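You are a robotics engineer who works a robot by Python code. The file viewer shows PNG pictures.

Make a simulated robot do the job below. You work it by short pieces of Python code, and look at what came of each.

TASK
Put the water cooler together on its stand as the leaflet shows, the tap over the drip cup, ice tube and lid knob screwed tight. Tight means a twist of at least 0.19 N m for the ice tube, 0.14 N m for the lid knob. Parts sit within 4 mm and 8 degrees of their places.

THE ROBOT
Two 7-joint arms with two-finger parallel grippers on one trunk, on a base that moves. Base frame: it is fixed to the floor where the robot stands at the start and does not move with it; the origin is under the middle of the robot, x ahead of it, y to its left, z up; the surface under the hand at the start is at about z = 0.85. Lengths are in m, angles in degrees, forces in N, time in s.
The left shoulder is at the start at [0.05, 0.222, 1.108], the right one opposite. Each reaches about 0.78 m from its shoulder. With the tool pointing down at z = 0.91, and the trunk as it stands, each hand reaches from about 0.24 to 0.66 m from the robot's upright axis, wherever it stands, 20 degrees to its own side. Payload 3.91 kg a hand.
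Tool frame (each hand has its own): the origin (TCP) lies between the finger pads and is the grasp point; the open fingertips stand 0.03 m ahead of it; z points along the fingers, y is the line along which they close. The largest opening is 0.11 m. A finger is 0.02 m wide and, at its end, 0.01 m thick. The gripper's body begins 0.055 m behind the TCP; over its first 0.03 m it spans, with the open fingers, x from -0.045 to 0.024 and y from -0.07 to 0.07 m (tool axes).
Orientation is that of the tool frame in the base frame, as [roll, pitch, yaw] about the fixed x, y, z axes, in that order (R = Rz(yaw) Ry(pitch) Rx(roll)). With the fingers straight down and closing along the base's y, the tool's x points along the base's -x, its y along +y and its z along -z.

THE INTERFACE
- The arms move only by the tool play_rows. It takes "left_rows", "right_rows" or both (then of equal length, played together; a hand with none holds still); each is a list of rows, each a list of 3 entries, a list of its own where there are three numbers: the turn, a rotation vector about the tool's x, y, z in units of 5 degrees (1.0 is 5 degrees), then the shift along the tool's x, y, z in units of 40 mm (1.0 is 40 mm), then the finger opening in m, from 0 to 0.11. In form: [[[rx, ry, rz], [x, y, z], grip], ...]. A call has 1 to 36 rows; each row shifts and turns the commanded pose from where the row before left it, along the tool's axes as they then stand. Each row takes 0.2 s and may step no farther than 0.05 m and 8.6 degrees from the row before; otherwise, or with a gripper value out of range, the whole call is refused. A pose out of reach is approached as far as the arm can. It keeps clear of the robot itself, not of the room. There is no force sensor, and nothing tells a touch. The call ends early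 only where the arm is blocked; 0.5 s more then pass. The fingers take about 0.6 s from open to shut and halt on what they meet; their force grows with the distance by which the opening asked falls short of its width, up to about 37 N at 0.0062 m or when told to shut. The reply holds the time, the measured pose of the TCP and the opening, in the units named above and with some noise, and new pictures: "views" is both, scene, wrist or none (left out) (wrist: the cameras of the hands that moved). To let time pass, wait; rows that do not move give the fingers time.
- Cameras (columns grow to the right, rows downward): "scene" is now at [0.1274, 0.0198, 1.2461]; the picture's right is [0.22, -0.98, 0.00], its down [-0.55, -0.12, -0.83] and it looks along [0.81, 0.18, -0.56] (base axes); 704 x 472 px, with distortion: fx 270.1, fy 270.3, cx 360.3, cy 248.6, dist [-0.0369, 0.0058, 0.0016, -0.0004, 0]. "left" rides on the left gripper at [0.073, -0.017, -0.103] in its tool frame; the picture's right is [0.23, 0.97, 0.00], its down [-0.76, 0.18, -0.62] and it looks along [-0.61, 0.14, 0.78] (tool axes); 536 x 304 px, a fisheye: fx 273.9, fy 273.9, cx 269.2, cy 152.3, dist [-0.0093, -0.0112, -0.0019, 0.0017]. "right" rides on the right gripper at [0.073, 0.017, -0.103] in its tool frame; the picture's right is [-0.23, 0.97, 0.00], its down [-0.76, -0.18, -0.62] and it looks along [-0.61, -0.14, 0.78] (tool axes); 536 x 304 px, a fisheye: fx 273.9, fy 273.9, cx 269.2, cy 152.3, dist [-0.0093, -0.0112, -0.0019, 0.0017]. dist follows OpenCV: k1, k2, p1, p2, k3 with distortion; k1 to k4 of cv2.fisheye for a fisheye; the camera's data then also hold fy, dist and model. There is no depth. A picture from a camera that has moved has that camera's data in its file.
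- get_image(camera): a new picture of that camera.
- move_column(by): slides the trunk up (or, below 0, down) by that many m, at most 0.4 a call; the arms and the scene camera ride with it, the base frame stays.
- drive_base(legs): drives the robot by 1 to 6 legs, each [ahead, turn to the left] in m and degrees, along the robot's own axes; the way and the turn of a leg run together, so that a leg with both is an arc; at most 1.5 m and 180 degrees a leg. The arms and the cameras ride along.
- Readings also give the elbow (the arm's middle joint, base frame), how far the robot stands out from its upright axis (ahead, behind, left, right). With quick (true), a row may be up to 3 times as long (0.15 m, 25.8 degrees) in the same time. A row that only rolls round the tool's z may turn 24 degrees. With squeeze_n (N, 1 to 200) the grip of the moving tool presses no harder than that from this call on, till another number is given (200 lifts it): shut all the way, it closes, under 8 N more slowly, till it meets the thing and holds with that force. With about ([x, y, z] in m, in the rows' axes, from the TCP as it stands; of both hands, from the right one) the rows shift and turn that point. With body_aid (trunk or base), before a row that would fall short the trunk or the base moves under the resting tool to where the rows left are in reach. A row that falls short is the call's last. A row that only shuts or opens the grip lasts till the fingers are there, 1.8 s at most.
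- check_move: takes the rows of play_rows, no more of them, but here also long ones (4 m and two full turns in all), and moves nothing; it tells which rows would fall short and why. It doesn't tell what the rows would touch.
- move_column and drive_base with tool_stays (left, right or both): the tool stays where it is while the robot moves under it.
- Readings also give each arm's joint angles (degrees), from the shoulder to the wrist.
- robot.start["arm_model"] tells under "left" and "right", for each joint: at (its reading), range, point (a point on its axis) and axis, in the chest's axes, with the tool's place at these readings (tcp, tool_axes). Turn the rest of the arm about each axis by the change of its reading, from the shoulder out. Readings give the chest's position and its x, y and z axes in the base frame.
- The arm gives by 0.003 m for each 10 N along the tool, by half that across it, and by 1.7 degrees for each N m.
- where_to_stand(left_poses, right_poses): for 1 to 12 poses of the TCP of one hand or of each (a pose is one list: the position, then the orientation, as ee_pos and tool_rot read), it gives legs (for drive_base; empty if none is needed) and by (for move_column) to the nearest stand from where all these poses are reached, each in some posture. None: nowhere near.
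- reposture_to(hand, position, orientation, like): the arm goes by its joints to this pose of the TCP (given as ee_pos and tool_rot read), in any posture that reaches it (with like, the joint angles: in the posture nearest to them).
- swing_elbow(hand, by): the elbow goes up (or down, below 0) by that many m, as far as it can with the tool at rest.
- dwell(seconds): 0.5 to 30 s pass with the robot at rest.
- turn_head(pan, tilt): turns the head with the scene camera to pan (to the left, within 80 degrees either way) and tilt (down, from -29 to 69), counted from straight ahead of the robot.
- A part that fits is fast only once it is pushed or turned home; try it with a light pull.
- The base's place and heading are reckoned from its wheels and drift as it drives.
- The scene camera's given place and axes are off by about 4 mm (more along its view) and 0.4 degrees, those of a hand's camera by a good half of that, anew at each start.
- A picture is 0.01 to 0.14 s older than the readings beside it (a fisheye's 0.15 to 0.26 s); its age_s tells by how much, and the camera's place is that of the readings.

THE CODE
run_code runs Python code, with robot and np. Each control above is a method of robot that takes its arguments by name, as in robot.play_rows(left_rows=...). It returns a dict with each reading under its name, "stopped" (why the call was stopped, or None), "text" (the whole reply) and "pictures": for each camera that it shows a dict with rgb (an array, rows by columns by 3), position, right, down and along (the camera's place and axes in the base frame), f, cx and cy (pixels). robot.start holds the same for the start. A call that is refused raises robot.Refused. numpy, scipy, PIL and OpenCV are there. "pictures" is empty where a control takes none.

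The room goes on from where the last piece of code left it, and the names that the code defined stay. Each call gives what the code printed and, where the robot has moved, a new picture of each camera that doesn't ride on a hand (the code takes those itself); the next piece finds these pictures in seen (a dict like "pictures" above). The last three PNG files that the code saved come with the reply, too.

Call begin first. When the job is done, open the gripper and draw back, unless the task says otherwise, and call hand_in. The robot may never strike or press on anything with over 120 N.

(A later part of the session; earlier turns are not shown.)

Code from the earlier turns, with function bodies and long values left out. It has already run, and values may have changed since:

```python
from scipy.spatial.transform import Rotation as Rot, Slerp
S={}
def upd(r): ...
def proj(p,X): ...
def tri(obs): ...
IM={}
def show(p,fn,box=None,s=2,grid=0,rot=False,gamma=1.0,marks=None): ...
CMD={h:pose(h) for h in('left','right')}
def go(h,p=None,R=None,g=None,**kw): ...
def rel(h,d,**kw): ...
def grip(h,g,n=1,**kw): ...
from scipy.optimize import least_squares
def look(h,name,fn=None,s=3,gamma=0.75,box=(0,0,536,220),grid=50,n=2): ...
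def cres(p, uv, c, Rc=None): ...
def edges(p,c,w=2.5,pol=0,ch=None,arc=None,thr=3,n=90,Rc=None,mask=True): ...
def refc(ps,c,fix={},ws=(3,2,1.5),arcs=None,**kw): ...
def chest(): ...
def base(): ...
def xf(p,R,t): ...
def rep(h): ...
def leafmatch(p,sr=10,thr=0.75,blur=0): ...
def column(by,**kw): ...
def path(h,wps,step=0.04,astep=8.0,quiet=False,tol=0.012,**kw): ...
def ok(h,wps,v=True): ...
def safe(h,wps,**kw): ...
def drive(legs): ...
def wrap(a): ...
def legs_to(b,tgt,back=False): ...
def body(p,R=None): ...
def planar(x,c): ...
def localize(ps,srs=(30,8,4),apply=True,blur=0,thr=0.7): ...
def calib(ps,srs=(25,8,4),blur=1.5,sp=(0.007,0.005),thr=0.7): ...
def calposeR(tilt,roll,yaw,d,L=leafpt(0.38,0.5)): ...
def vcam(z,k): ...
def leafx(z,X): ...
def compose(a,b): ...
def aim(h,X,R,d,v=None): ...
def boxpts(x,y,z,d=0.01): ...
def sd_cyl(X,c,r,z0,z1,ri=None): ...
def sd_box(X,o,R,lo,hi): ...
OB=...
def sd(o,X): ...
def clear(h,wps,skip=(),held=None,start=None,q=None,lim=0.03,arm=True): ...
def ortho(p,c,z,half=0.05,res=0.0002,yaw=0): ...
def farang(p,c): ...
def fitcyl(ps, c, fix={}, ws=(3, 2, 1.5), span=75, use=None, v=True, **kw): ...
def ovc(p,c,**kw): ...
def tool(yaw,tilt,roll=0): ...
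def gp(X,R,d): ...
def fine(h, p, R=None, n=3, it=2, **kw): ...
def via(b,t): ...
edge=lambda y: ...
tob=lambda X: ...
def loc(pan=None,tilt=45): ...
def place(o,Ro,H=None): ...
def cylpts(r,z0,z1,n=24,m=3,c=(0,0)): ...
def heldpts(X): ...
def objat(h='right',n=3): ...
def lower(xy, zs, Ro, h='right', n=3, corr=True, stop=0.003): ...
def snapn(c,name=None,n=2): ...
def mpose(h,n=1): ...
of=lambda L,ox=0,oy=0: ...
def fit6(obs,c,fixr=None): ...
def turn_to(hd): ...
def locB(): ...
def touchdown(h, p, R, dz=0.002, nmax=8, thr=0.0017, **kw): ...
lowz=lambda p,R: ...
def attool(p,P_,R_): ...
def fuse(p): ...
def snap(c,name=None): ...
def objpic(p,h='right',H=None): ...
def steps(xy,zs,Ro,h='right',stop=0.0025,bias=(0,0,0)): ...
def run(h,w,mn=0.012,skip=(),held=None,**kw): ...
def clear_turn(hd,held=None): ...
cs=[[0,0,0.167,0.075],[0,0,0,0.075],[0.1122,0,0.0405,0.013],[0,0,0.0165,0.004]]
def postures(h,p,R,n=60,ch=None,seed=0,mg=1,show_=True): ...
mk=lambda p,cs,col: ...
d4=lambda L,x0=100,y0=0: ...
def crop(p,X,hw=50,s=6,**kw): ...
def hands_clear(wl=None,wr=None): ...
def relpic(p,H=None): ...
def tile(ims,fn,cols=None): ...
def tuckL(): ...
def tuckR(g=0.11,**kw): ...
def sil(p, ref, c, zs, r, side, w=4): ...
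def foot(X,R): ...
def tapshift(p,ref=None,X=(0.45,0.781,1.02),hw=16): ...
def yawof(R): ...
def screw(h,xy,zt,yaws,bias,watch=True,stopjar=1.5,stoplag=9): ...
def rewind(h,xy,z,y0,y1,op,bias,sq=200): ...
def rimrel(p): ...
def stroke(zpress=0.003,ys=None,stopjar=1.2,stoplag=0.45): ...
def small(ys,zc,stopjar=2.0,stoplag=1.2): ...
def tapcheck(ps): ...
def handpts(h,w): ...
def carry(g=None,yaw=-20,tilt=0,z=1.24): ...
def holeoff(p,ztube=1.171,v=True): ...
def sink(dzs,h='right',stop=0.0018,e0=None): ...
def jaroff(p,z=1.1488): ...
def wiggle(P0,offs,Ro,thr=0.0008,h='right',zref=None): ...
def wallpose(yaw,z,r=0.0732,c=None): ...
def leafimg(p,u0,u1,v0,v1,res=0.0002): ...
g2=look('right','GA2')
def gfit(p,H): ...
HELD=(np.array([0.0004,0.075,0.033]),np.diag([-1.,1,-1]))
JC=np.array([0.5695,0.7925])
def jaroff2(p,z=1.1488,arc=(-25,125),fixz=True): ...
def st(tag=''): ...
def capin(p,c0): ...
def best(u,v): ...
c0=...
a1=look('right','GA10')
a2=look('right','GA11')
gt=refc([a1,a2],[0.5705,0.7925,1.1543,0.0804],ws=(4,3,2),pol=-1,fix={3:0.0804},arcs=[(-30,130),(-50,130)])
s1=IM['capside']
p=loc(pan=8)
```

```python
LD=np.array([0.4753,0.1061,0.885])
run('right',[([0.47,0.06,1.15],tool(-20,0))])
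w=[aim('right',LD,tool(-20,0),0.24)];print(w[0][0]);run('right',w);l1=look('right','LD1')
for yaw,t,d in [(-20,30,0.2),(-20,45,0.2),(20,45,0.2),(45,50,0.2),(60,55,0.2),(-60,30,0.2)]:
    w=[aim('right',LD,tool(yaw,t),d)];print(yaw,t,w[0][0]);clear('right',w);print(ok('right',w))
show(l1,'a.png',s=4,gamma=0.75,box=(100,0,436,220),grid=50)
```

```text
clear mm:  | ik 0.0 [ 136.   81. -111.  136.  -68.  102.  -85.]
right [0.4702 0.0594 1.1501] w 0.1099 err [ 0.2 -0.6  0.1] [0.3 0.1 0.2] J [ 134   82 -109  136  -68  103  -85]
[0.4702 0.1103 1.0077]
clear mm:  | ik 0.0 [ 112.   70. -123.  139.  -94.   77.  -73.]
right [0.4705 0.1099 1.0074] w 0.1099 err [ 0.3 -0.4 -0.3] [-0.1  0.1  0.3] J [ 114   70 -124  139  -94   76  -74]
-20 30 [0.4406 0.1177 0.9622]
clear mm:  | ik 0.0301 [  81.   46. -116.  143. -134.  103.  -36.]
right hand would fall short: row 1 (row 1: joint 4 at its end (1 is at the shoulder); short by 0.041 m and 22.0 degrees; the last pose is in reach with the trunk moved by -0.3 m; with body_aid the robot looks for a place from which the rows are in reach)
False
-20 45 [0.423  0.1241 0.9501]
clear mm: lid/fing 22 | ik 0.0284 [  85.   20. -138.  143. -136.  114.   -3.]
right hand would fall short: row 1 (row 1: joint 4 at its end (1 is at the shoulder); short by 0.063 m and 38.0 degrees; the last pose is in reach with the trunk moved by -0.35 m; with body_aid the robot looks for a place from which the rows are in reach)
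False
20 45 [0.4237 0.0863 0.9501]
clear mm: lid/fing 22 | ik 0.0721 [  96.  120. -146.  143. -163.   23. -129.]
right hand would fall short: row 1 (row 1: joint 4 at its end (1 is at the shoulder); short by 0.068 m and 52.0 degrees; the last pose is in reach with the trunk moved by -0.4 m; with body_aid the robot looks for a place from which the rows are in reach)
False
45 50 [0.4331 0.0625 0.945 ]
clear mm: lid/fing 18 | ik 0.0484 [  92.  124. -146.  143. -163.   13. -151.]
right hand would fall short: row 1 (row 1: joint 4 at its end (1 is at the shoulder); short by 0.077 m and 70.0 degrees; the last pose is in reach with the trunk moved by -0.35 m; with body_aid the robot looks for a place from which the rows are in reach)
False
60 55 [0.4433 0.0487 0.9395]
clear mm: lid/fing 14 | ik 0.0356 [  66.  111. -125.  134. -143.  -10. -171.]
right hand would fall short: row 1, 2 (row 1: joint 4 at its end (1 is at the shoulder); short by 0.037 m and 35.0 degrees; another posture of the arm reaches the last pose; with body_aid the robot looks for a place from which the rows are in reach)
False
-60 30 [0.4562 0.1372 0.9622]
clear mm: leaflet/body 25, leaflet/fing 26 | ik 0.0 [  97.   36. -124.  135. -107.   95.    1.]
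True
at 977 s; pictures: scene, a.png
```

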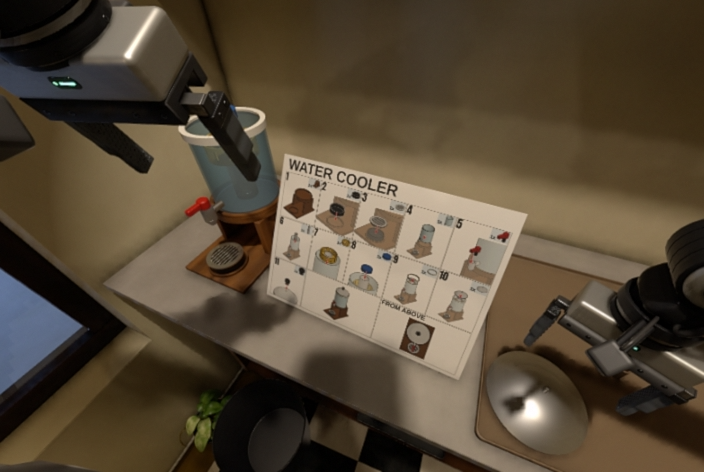

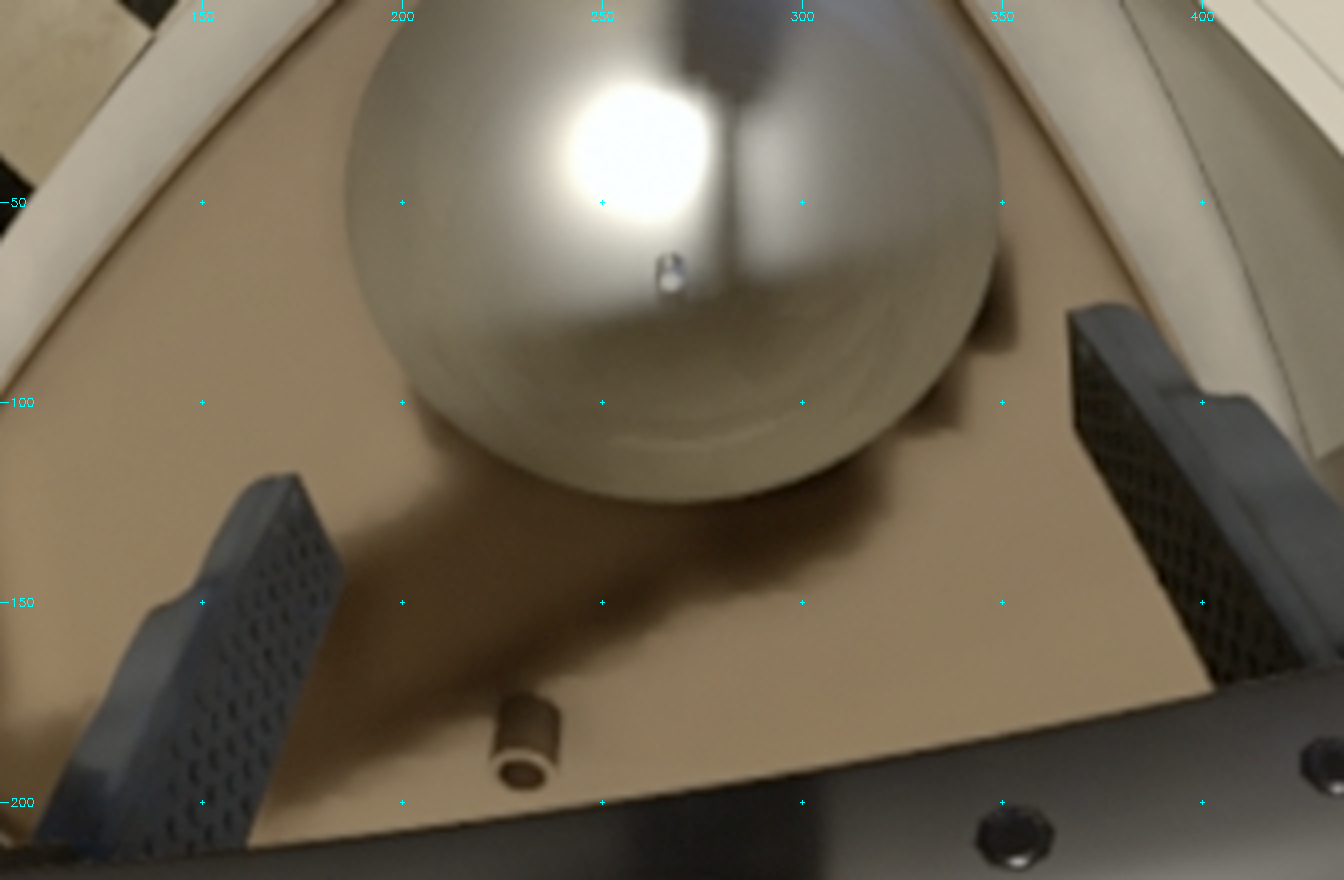

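```python
LT=np.array([0.4753,0.1061,0.895])
pre=[([0.50,0.05,1.05],tool(-20,0)),([0.53,0.03,1.05],tool(-110,0))]
run('right',pre)
for yaw,t,d in [(-200,25,0.22),(-200,35,0.22),(-220,35,0.22),(-240,40,0.22),(-260,45,0.22)]:
    w=[([0.53,0.03,1.05],tool(-190,0)),aim('right',LT,tool(yaw,t),d,v=[-0.2,-0.06,0.97])];print(yaw,t,w[-1][0]);clear('right',w);print(ok('right',w))
```

```text
clear mm:  | ik 0.0 [ 121.   86. -120.  128.  -88.   89.   -9.]
right [0.5312 0.0312 1.0495] w 0.1099 err [ 1.2  1.2 -0.5] [ 0.1  0.3 -0.1] J [ 114   86 -114  127  -88   90   -9]
-200 25 [0.4967 0.1023 1.0087]
clear mm:  | ik 0.0 [ 104.   71. -116.  117.  -67.   80.   79.]
True
-200 35 [0.5149 0.0956 1.0032]
clear mm:  | ik 0.0 [  99.   68. -116.  105.  -57.   84.   69.]
True
-220 35 [0.5089 0.0827 1.0032]
clear mm:  | ik 0.0 [ 102.   79. -118.  111.  -57.   76.   82.]
True
-240 40 [0.5035 0.0646 0.9993]
clear mm:  | ik 0.0 [ 105.   90. -122.  114.  -55.   69.   91.]
True
-260 45 [0.4892 0.0487 0.9945]
clear mm:  | ik 0.0 [ 108.  106. -126.  121.  -58.   61.  100.]
True
at 980 s; pictures: scene
```

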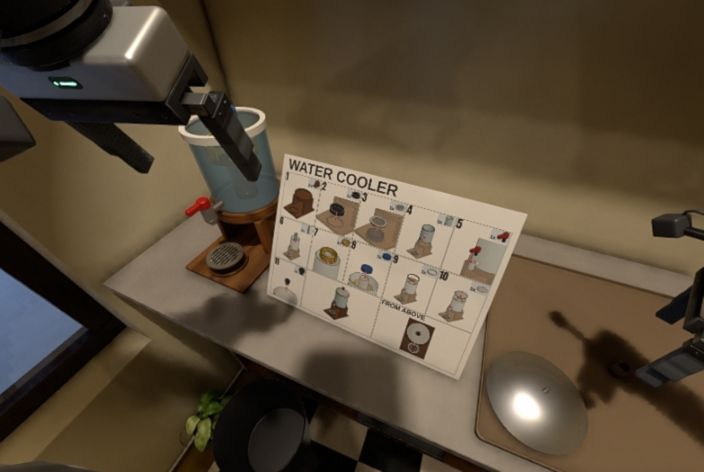

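```python
w=[([0.53,0.03,1.05],tool(-190,0)),aim('right',LT,tool(-190,25),0.21,v=[-0.38,-0.08,0.92])];run('right',w);l2=look('right','LD2')
w=[aim('right',LT,tool(-250,52),0.23,v=[-0.42,-0.09,0.9])];print(w[0][0]);run('right',w,mn=0.02);l3=look('right','LD3')
print(l2['position'],l3['position'])
tile([crop(l2,LT,125,6)[:1000],crop(l3,LT,125,6)[:900]],'a.png',1)
```

```text
clear mm:  | ik 0.0 [  98.   66. -117.  109.  -69.   79.   66.]
right [0.5201 0.0997 0.9738] w 0.1099 err [ 0.9  1.2 -0.3] [ 0.2  0.1 -0.1] J [  98   65 -118  108  -68   79   66]
[0.505  0.0136 0.9406]
clear mm: lid/fing 19 | ik 0.0 [  89.   92. -124.  100.  -36.   63.   66.]
Traceback (most recent call last):
  File "code157", line 2, in <module>
    w=[aim('right',LT,tool(-250,52),0.23,v=[-0.42,-0.09,0.9])];print(w[0][0]);run('right',w,mn=0.02);l3=look('right','LD3')
                                                                              ~~~^^^^^^^^^^^^^^^^^^^
  File "code67", line 11, in run
    if d<mn: raise RuntimeError('too close')
             ^^^^^^^^^^^^^^^^^^^^^^^^^^^^^^^
RuntimeError: too close
at 984 s; pictures: scene
```

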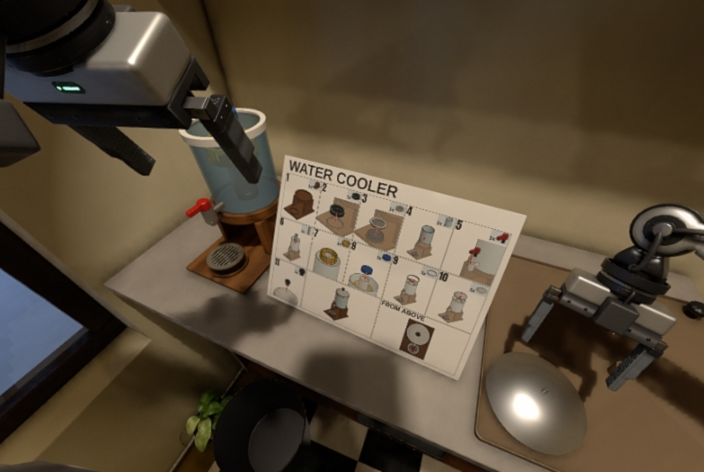

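```python
w=[aim('right',LT,tool(-250,53),0.245,v=[-0.42,-0.09,0.9])];print(w[0][0]);run('right',w,mn=0.018);l3=look('right','LD3')
print(l2['position'],l3['position'])
tile([crop(l2,LT,135,6)[:950],crop(l3,LT,135,6)[:850]],'a.png',1)
```

```text
[ 0.509  -0.0014  0.942 ]
clear mm: lid/fing 24 | ik 0.0 [  89.   92. -124.   96.  -34.   66.   63.]
right [ 0.5115 -0.0013  0.9402] w 0.1099 err [ 2.5  0.1 -1.8] [-0.2  0.1  0. ] J [  85   93 -120   97  -34   66   64]
[0.6257 0.0628 1.0364] [ 0.5375 -0.1267  0.9447]
at 987 s; pictures: scene, a.png
```

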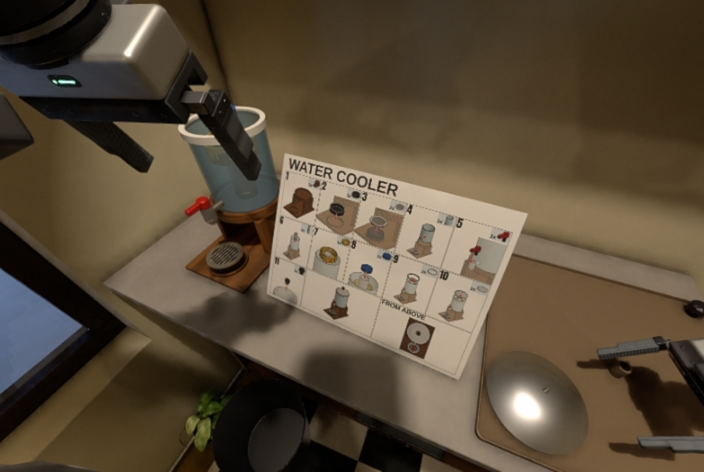

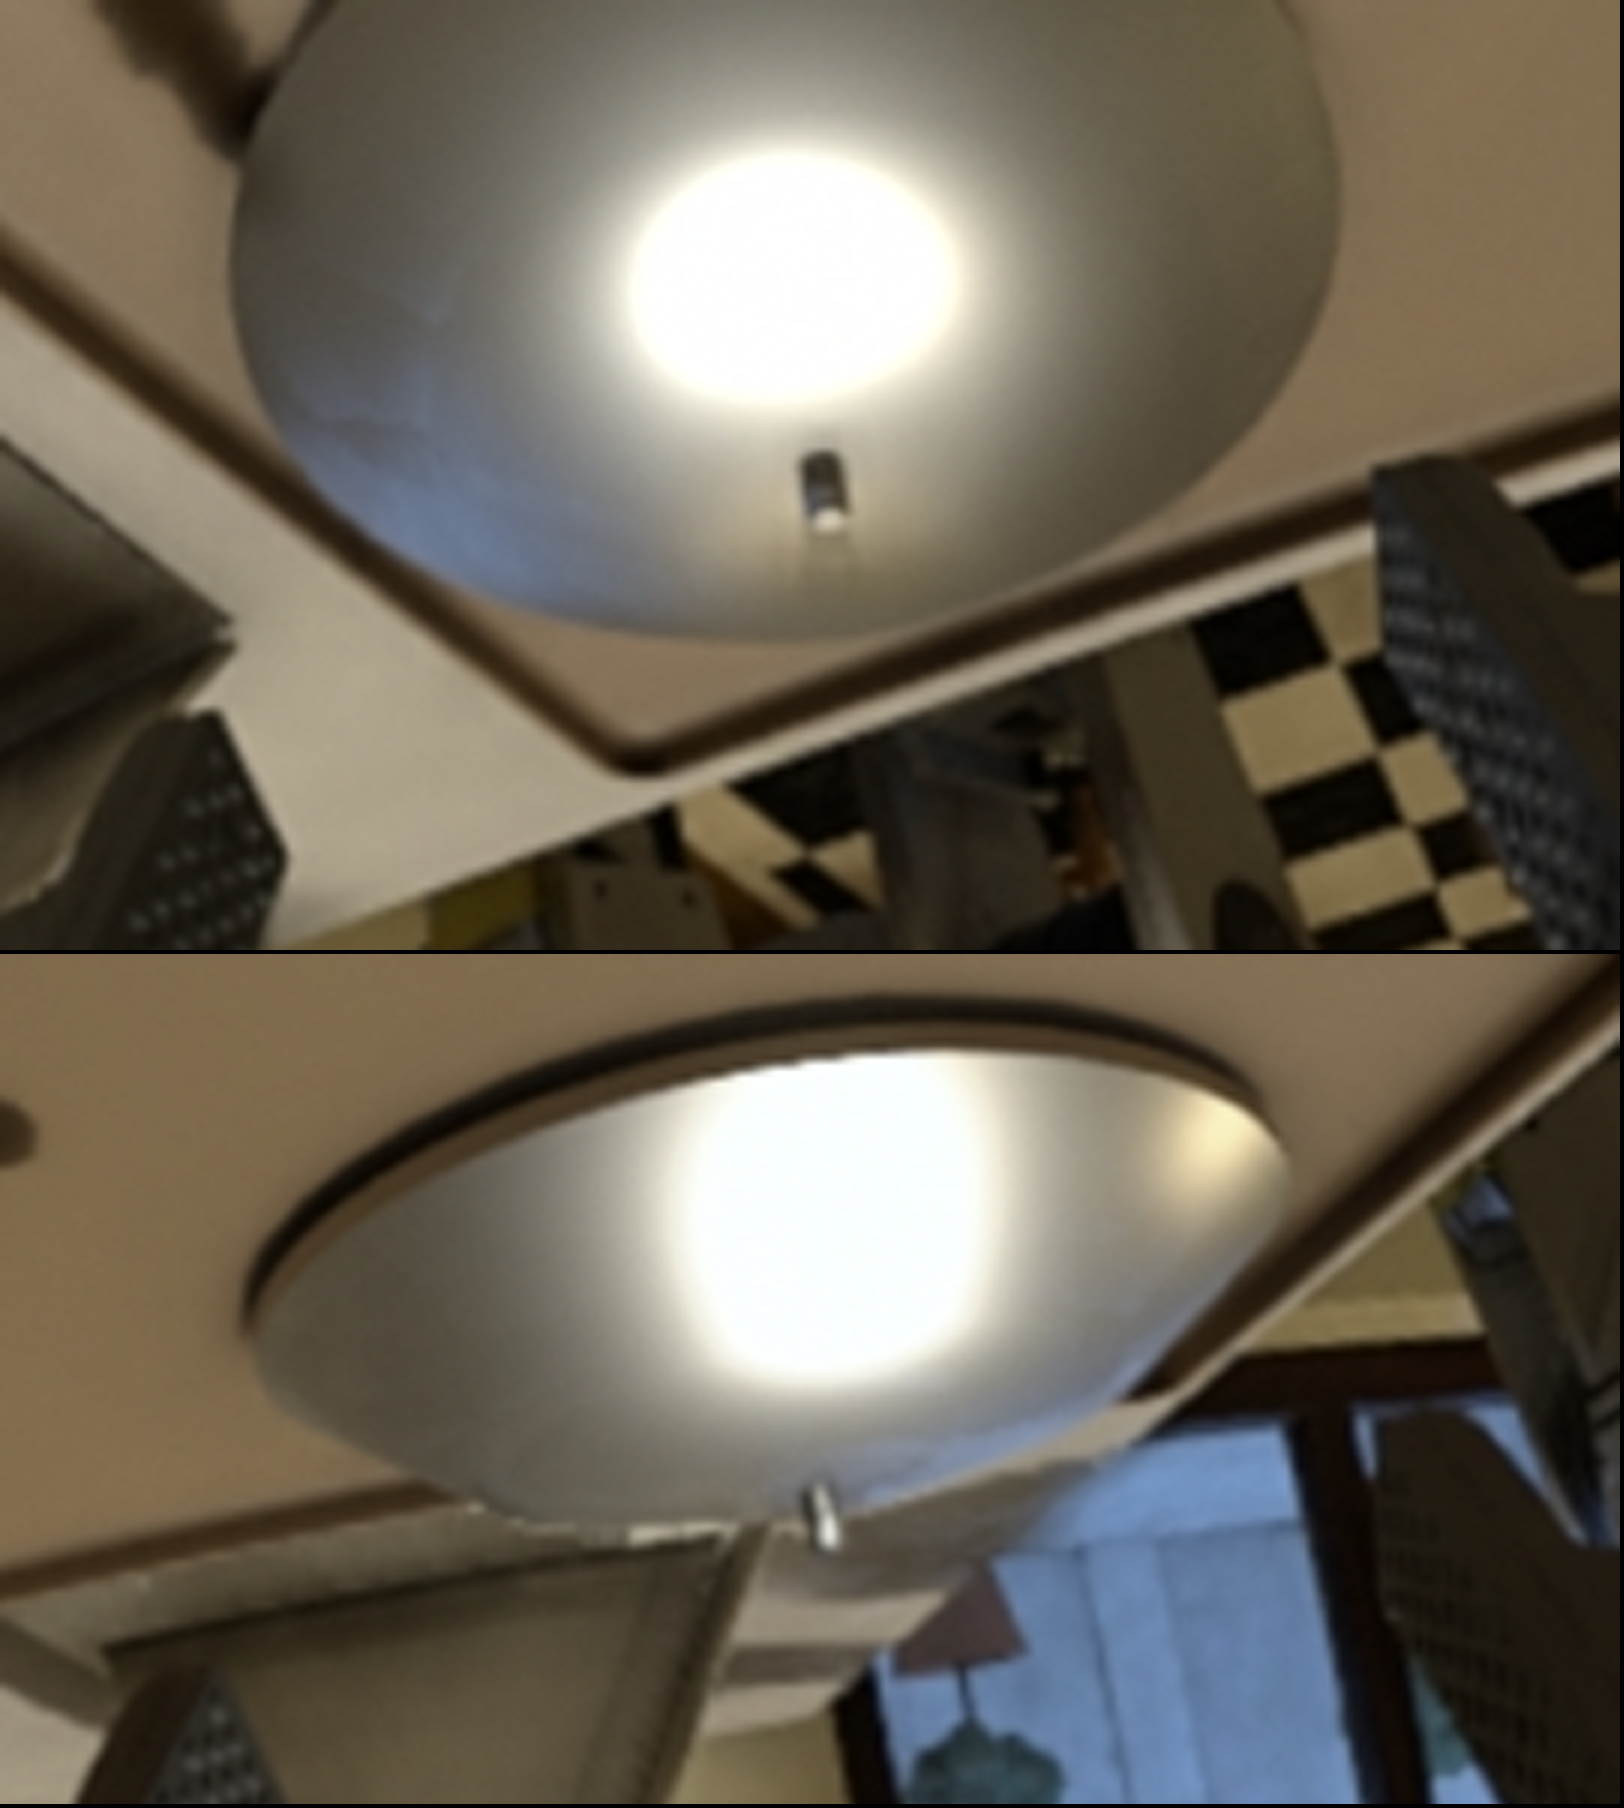

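```python
ims=[]
for q,uv in [(l1,(267,68)),(l2,None),(l3,None)]:
    u,v=(uv if uv else proj(q,[0.4753,0.1061,0.905]))
    u,v=int(u),int(v);ims.append(show(q,None,box=(u-18,v-18,u+18,v+18),s=16,grid=5))
tile(ims,'a.png',3)
lr=refc([l1,l2],[0.4753,0.1061,0.865,0.081],ws=(5,3,2),arcs=[(-130,90),(40,130)])
lr=refc([l1,l2,l3],lr,ws=(3,2,1.5),arcs=[(-130,90),(50,120),(230,330)])
```

```text
circle [0.4713 0.1082 0.8742 0.0752] med px 0.15 n 141
circle [0.4712 0.1082 0.8749 0.0749] med px 0.15 n 153
at 987 s; pictures: a.png
```

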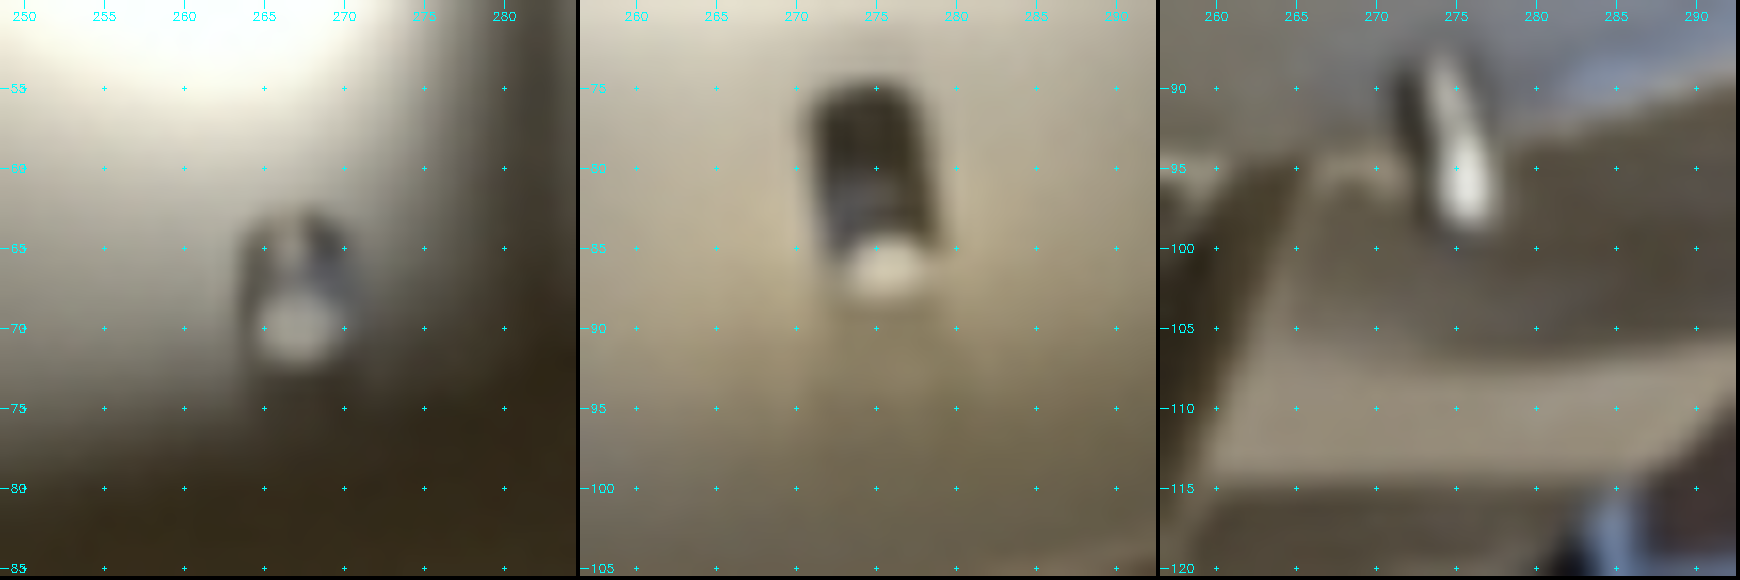

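```python
ST,r=tri([(l1,(267.1,70.0)),(l2,(275.5,86.2)),(l3,(275.2,98.6))]);print(ST,r)
SB,r=tri([(l1,(266.9,66.0)),(l2,(274.3,77.0)),(l3,(273.6,88.2))]);print(SB,r)
for q,wd in((l1,7.2),(l2,7.4),(l3,5.6)): print(np.linalg.norm(q['position']-ST)*wd/273.9)
c_top=refc([l3],[ST[0],ST[1],0.874,0.075],fix={0:ST[0],1:ST[1],3:0.075},ws=(2,1.5),arcs=[(240,320)],pol=-1)
cs=[[ST[0],ST[1],z,r] for z,r in[(0.855,0.068),(0.871,0.075),(0.874,0.075)]]
ims=[show(l3,None,box=(160,0,380,110),s=8,gamma=0.7,marks=mk(l3,cs[:1],(255,0,0))+mk(l3,cs[1:2],(0,255,0))+mk(l3,cs[2:],(0,0,255))),show(l3,None,box=(160,0,380,70),s=8,gamma=0.45)]
tile(ims,'a.png',1)
```

```text
[0.4747 0.1057 0.9016] [array([-0.1, -0.3]), array([-0.2, -1. ]), array([0.4, 0.7])]
[0.4745 0.1055 0.892 ] [array([-0.1, -0.4]), array([ 0. , -0.9]), array([0.2, 0.7])]
0.005913281252447696
0.005589945069482048
0.0050005249348618296
Traceback (most recent call last):
  File "code160", line 4, in <module>
    c_top=refc([l3],[ST[0],ST[1],0.874,0.075],fix={0:ST[0],1:ST[1],3:0.075},ws=(2,1.5),arcs=[(240,320)],pol=-1)
  File "code21", line 66, in refc
    c=fitc(obs,c,fix,v=(w==ws[-1]))
  File "code21", line 40, in fitc
    s=least_squares(f,c0[fr],loss='soft_l1',f_scale=0.4,x_scale=0.001,diff_step=None);c=c0.copy();c[fr]=s.x
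  File "code21", line 39, in f
    c=c0.copy();c[fr]=x;return np.concatenate([cres(p,uv,c) for p,uv in obs if len(uv)])
                               ~~~~~~~~~~~~~~^^^^^^^^^^^^^^^^^^^^^^^^^^^^^^^^^^^^^^^^^^^
ValueError: need at least one array to concatenate
at 987 s; pictures: none, as the robot has not moved
```

```python
lr=refc([l1,l2],[ST[0],ST[1],0.866,0.081],fix={0:0.4746,1:0.1056},ws=(5,3,2),arcs=[(-130,90),(50,120)])
cs=[[ST[0],ST[1],z,r] for z,r in[(0.855,0.068),(0.862,0.081),(0.866,0.081)]]
ims=[show(l3,None,box=(160,0,380,110),s=8,gamma=0.7,marks=mk(l3,cs[:1],(255,0,0))+mk(l3,cs[1:2],(0,255,0))+mk(l3,cs[2:],(0,0,255))),show(l3,None,box=(160,0,380,70),s=8,gamma=0.45)]
tile(ims,'a.png',1)
tile([show(q,None,box=(150,0,400,140),s=5,gamma=0.7,marks=mk(q,[lr],(255,0,0))+mk(q,cs[2:],(0,0,255))) for q in(l1,l2)],'b.png',1)
```

```text
circle [0.4746 0.1056 0.8637 0.0784] med px 0.24 n 165
at 987 s; pictures: a.png, b.png
```

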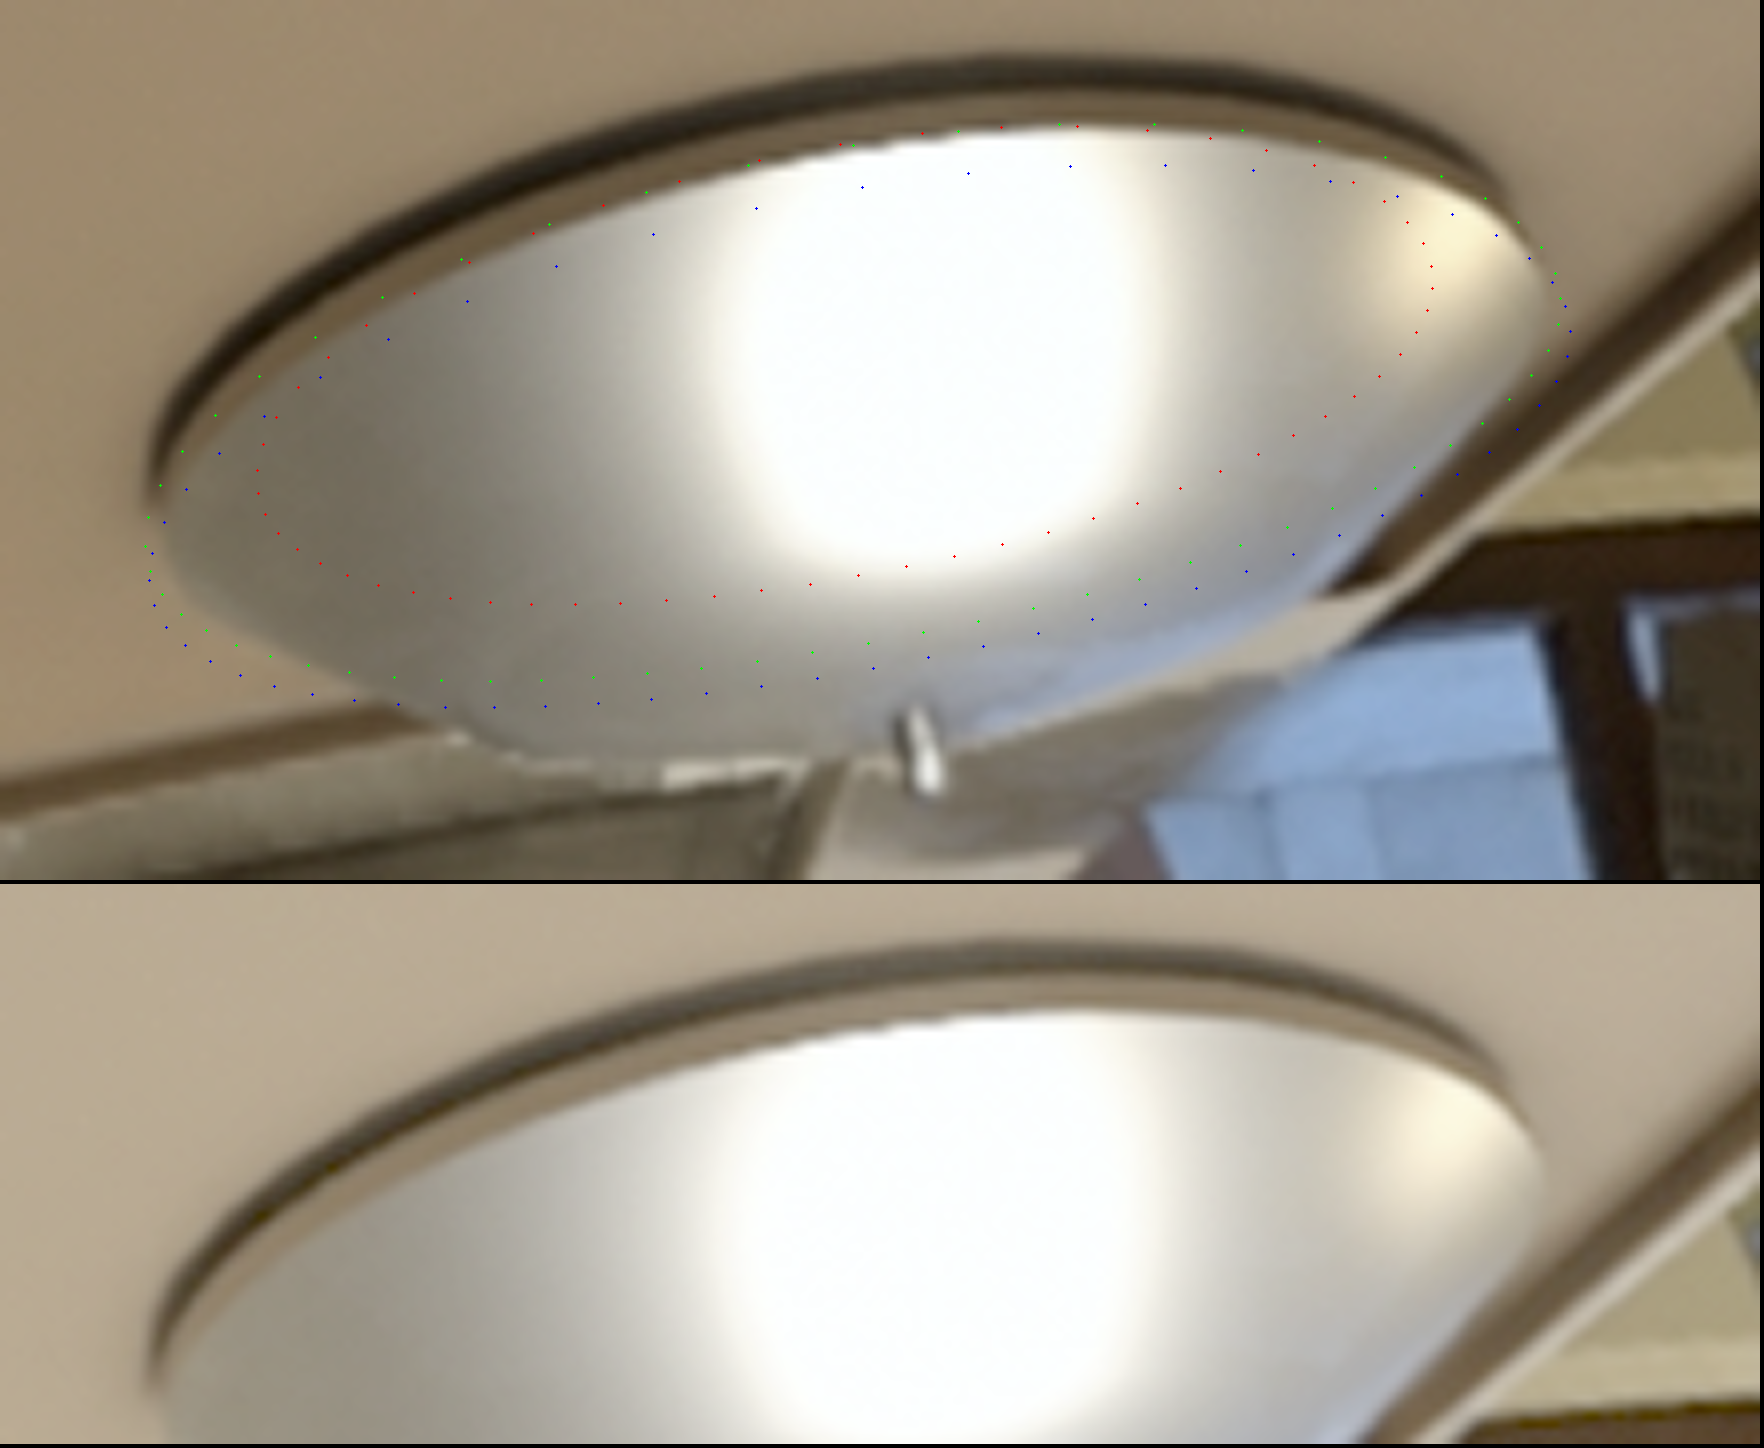

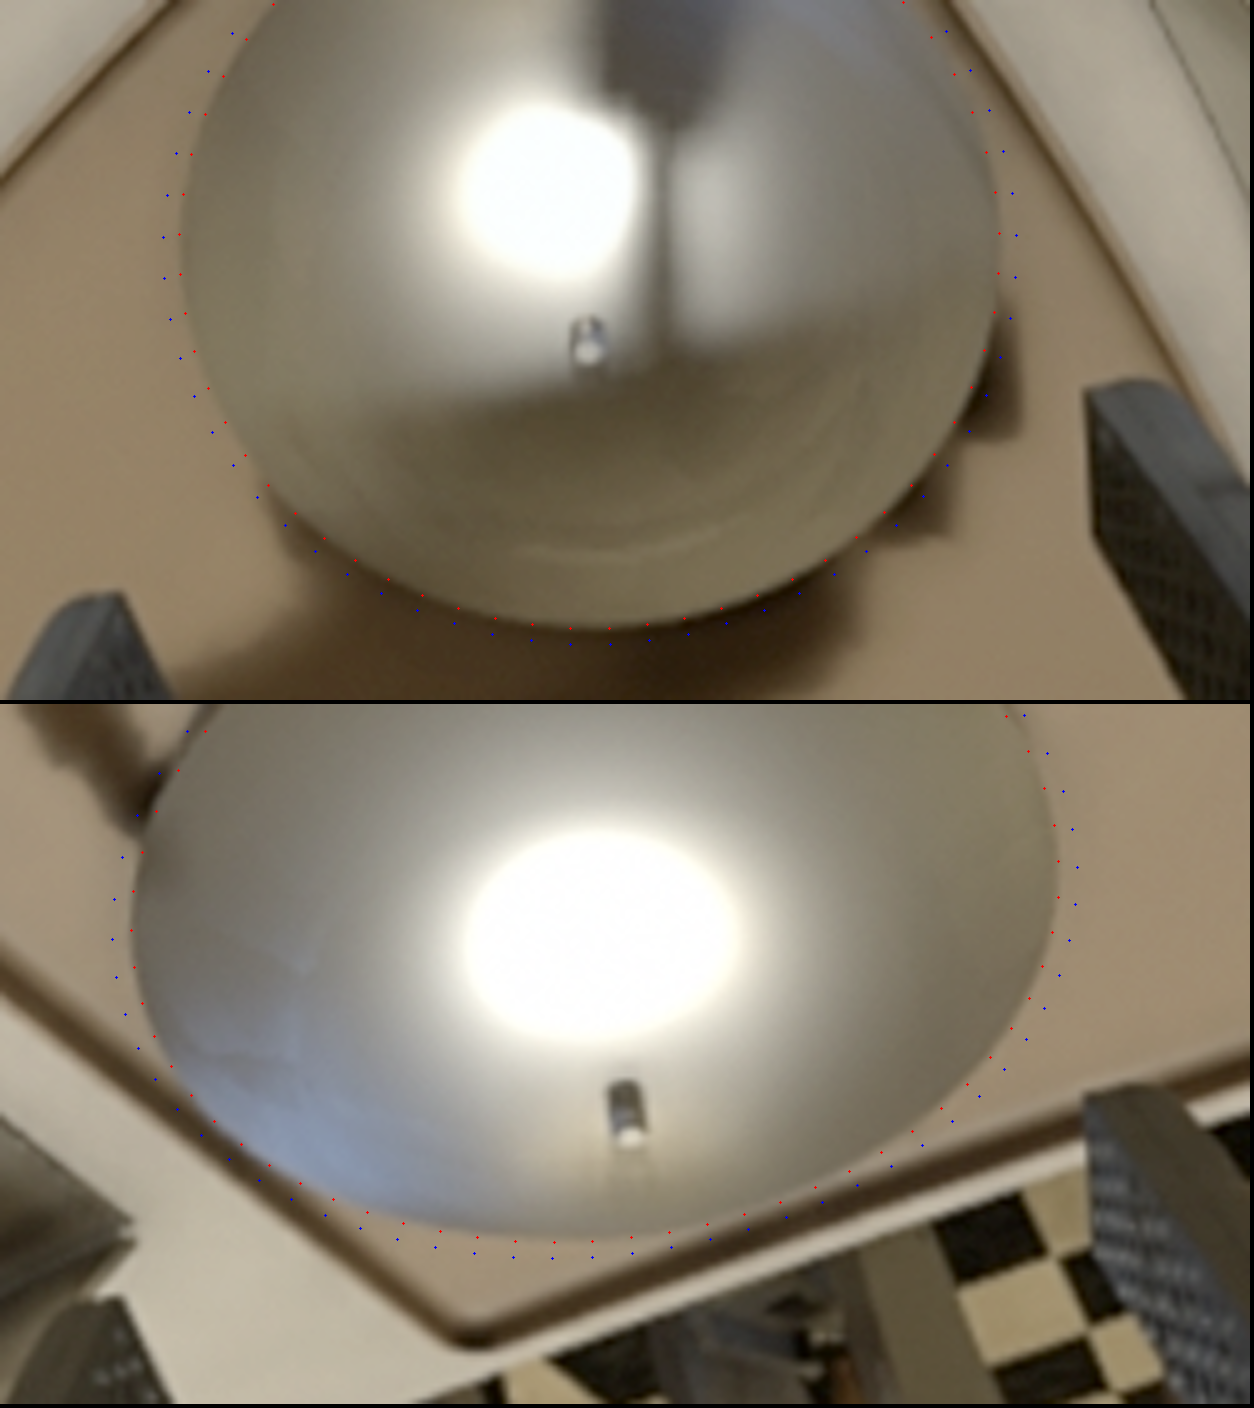

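```python
LC=np.array([0.4746,0.1056]);OB['lid']=('c',LC,0.079,0.85,0.892)
run('right',[([0.52,0.02,1.02],tool(-230,20)),([0.52,0.04,1.03],tool(-150,0)),([0.49,0.07,1.02],tool(-60,0)),(np.r_[LC,0.97],tool(-30,0),0.018),(np.r_[LC,0.94],tool(-30,0))])
l4=look('right','LD4')
u,v=proj(l4,np.r_[LC,0.9016]);print(u,v,l4['rightP'])
tile([show(l4,None,box=(int(u)-50,int(v)-40,int(u)+50,int(v)+50),s=10,grid=10,marks=[(proj(l4,np.array([np.r_[LC,0.9016],np.r_[LC,0.892]])),(255,0,0))])],'a.png',1)
```

```text
clear mm: lid/fing 18 | ik 0.0 [  86.   71. -111.  135. -108.   74.  -64.]
right [0.4741 0.1068 0.9397] w 0.018 err [-0.5  1.2 -0.3] [-0.2  0.   0.1] J [  89   70 -114  134 -108   73  -63]
268.95420373983274 104.6054597813091 [0.4736 0.1065 0.9395]
at 994 s; pictures: scene, a.png
```

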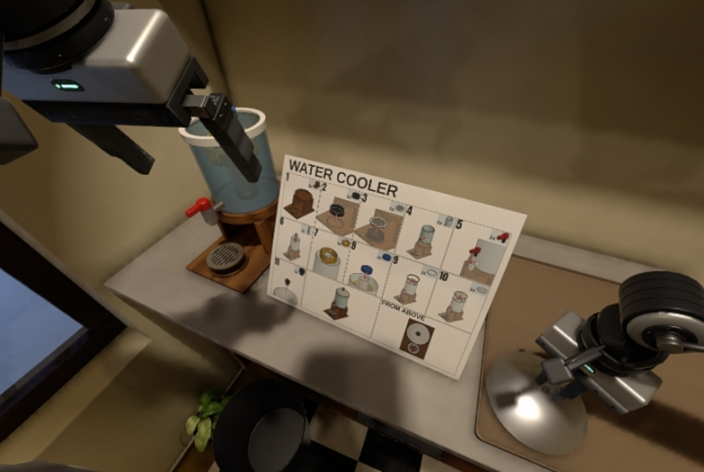

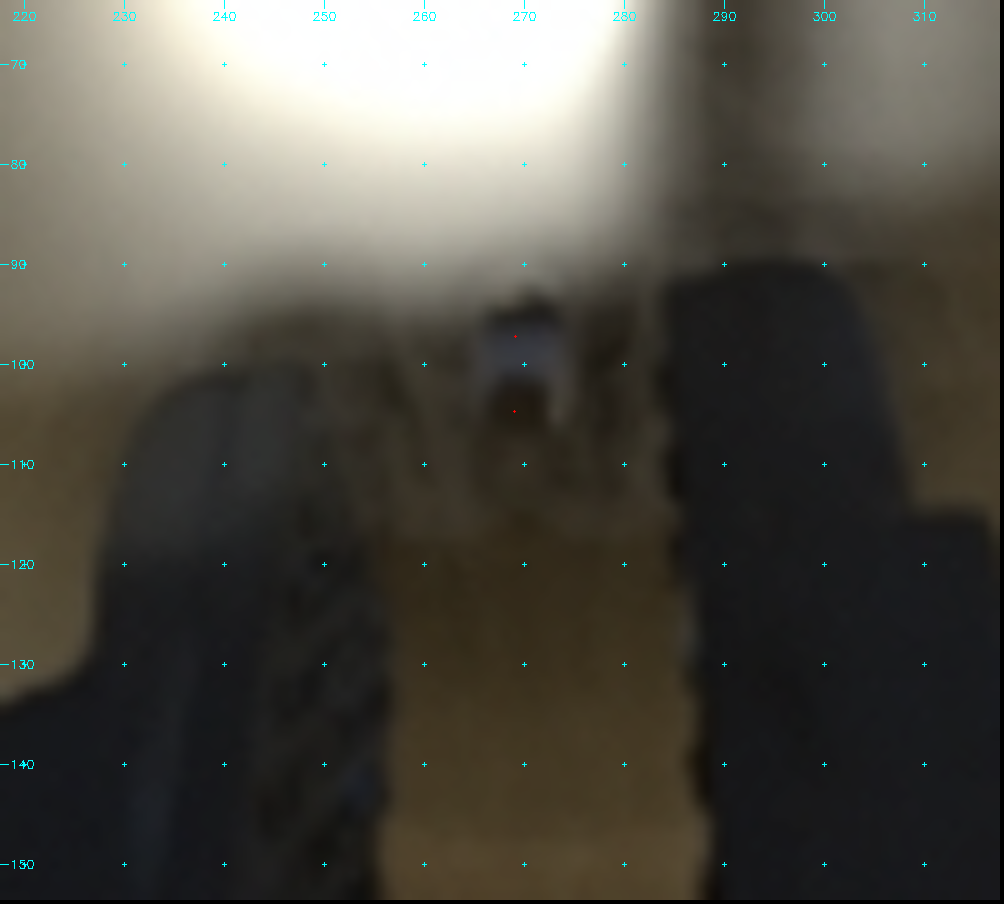

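```python
grip('right',0.014)
go('right',np.r_[LC+[0.0004,-0.0006],0.928],step=0.006)
for z in [0.926,0.9245,0.923,0.922,0.921,0.920,0.919]:
    go('right',np.r_[LC+[0.0004,-0.0006],z],quiet=True);p=snapn('right',None,1)
    q=attool(p,np.zeros(3),np.eye(3)) if False else p
    c=refc([p],[*LC,0.8637,0.0784],fix={3:0.0784},ws=(3,2),arcs=[(-150,90)])
    print(z,p['rightP'][2].round(4),'lag',round((p['rightP'][2]-z)*1000,1),'tcp above rim',round((p['rightP'][2]-c[2])*1000,1))
    if p['rightP'][2]-z>0.002: break
```

```text
grip right 0.0139
right [0.4745 0.1058 0.9274] w 0.0139 err [-0.5  0.8 -0.6] [-0.2  0.1  0.1] J [  87   70 -114  133 -111   71  -63]
circle [0.4754 0.1061 0.8644 0.0784] med px 0.07 n 43
0.926 0.9269 lag 0.9 tcp above rim 62.5
circle [0.4747 0.1063 0.8632 0.0784] med px 0.09 n 43
0.9245 0.9242 lag -0.3 tcp above rim 61.0
circle [0.4736 0.1061 0.8636 0.0784] med px 0.09 n 46
0.923 0.923 lag 0.0 tcp above rim 59.4
circle [0.4746 0.1055 0.8628 0.0784] med px 0.1 n 46
0.922 0.9217 lag -0.3 tcp above rim 58.9
circle [0.4746 0.1055 0.8628 0.0784] med px 0.09 n 46
0.921 0.9217 lag 0.7 tcp above rim 58.9
circle [0.4746 0.1056 0.8629 0.0784] med px 0.11 n 47
0.92 0.9217 lag 1.7 tcp above rim 58.8
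circle [0.4747 0.1055 0.8629 0.0784] med px 0.11 n 47
0.919 0.9217 lag 2.7 tcp above rim 58.8
at 1002 s; pictures: scene
```

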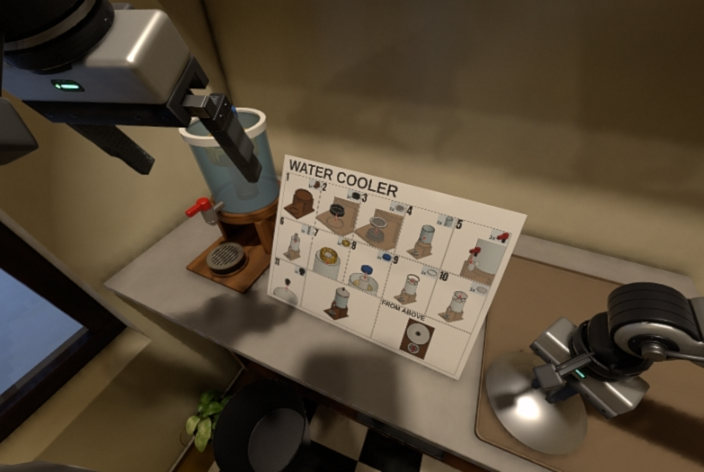

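```python
go('right',np.r_[LC+[0.0004,-0.0006],0.9227],quiet=True)
grip('right',0,squeeze_n=200)
l5=look('right','LD5')
HELD=(l5['rightR'].T@(np.r_[LC,0.855]-l5['rightP']),np.diag([-1.,1,-1]));print(HELD[0])
def lfit(p,H=None,v=True):
    q=objpic(p,H=H or HELD);x=np.array([0,0,0.0085,0,0.])
    for w in (4,2.5,1.5):
        Rc=Rot.from_rotvec([x[3],x[4],0]).as_matrix()
        E=edges(q,[*x[:3],0.0784],w,n=120,Rc=Rc,arc=(-125,125))
        f=lambda x:np.r_[cres(q,E,[*x[:3],0.0784],Rot.from_rotvec([x[3],x[4],0]).as_matrix()),(x[0]+0.033*x[4]-0)*3000,(x[1]-0.033*x[3])*3000]
        s=least_squares(f,x,loss='cauchy',f_scale=0.4,x_scale=0.001);x=s.x
    if v: print('lid',np.round(x[:3]*1000,1),'tilt',np.degrees(x[3:]).round(2),'med',np.median(np.abs(s.fun)).round(2),len(s.fun))
    return x,q,E
lfit(l5)
rel('right',[0,0,0.006],step=0.003);l6=look('right','LD6');lfit(l6)
upd(robot.dwell(seconds=2));l7=look('right','LD7');lfit(l7)
tile([show(q,None,s=3,gamma=0.75,box=(50,0,486,200),grid=50) for q in(l5,l7)],'a.png',1)
```

```text
grip right 0.0045
[-0.0008  0.0006  0.0669]
lid [-0.2  0.1  8.2] tilt [0.15 0.36] med 0.09 57
right [0.4742 0.1059 0.927 ] w 0.0045 err [-0.8  0.9 -1.7] [-0.1 -0.   0.1] J [  86   70 -114  133 -110   71  -63]
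lid [-0.2  0.1  8. ] tilt [0.08 0.37] med 0.09 58
lid [-0.2  0.1  8. ] tilt [0.05 0.38] med 0.1 58
at 1008 s; pictures: scene, a.png
```

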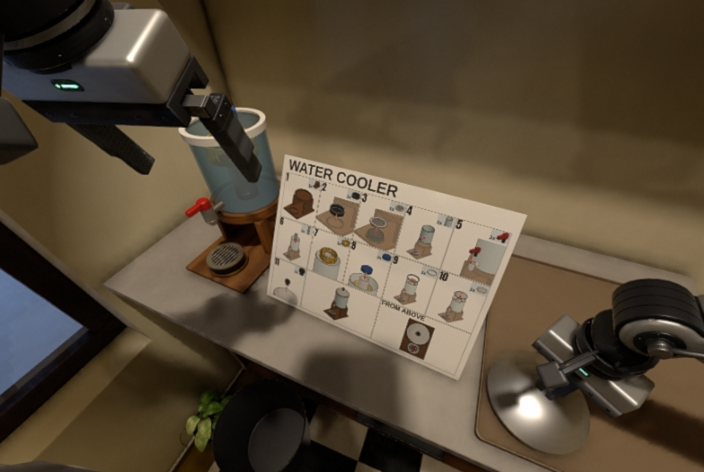

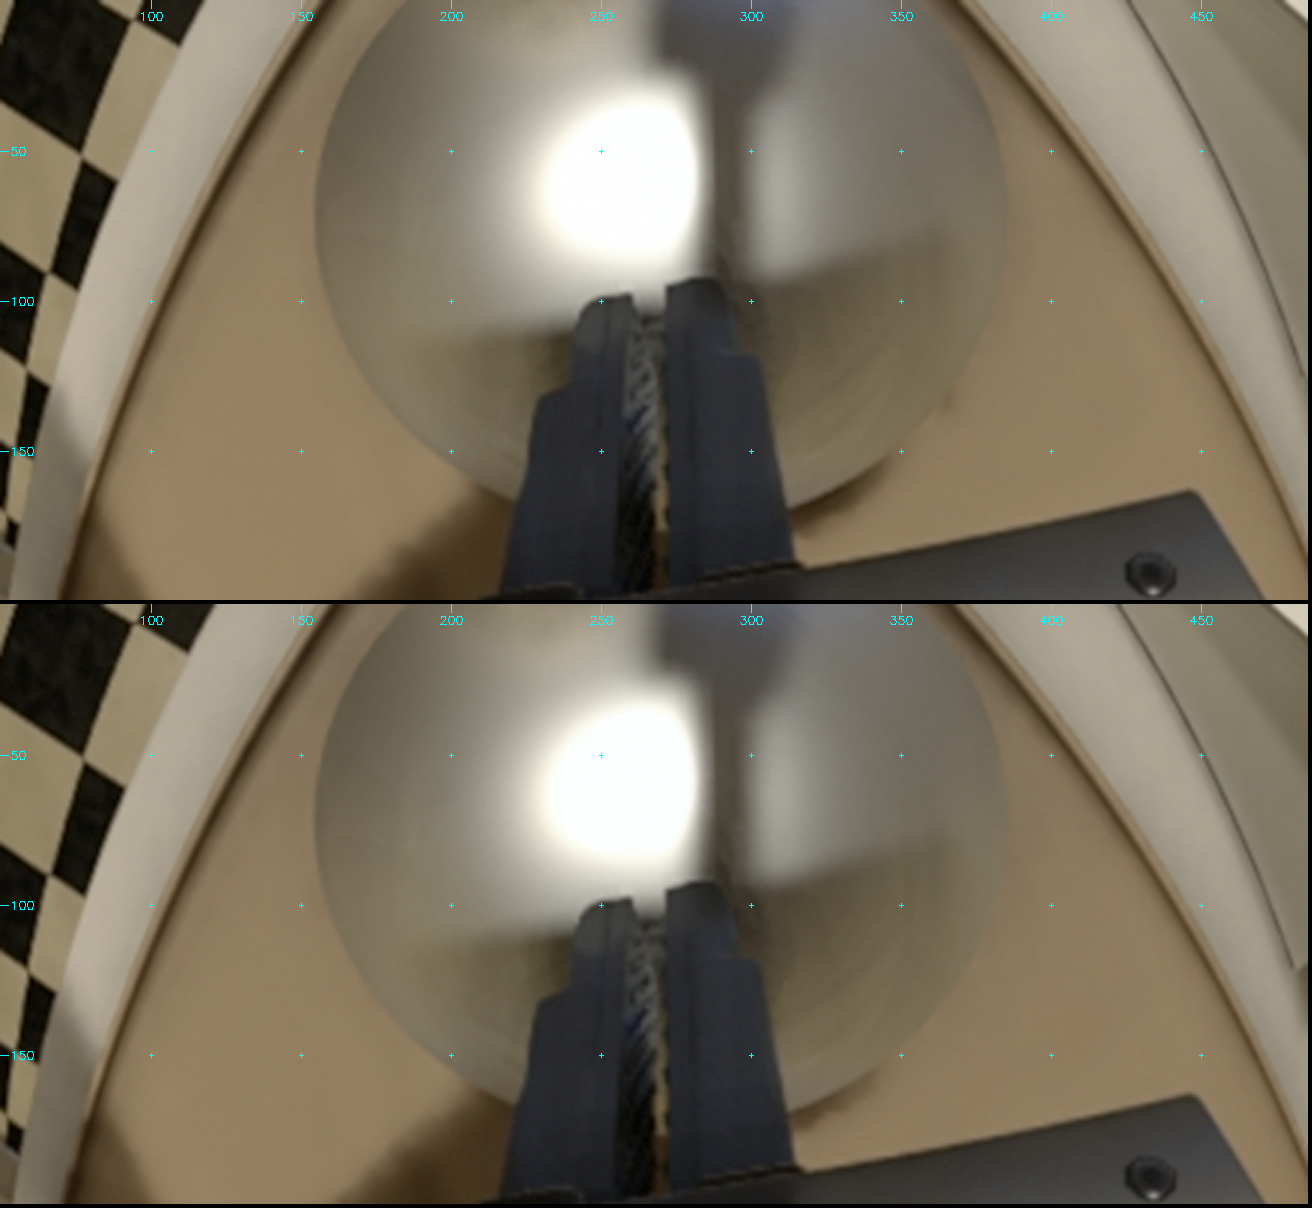

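```python
del OB['lid']
P=CMD['right'][0].copy();R_=CMD['right'][1]
path('right',[(P+[0,0,0.015],R_),(P+[0.03,-0.01,0.015],R_),(P+[0.0,-0.02,0.015],R_),(P+[0.0,-0.02,0.045],R_),(P+[0.0,-0.02,0.012],R_),(P+[0.01,-0.02,0.015],tool(-45,0)),(P+[0.01,-0.02,0.015],tool(-30,0))],step=0.035)
l8=look('right','LD8');lfit(l8)
upd(robot.dwell(seconds=5));l8=look('right','LD8');lfit(l8);print(S['right_gripper_width'])
```

```text
right [0.4832 0.0848 0.9422] w 0.0045 err [-1.8 -0.2 -1.5] [-0.2  0.1  0.1] J [  87   75 -112  133 -108   73  -69]
lid [-0.2  0.1  7.9] tilt [-0.04  0.36] med 0.07 68
lid [-0.2  0.1  8. ] tilt [-0.08  0.37] med 0.09 67
0.0045
at 1017 s; pictures: scene
```

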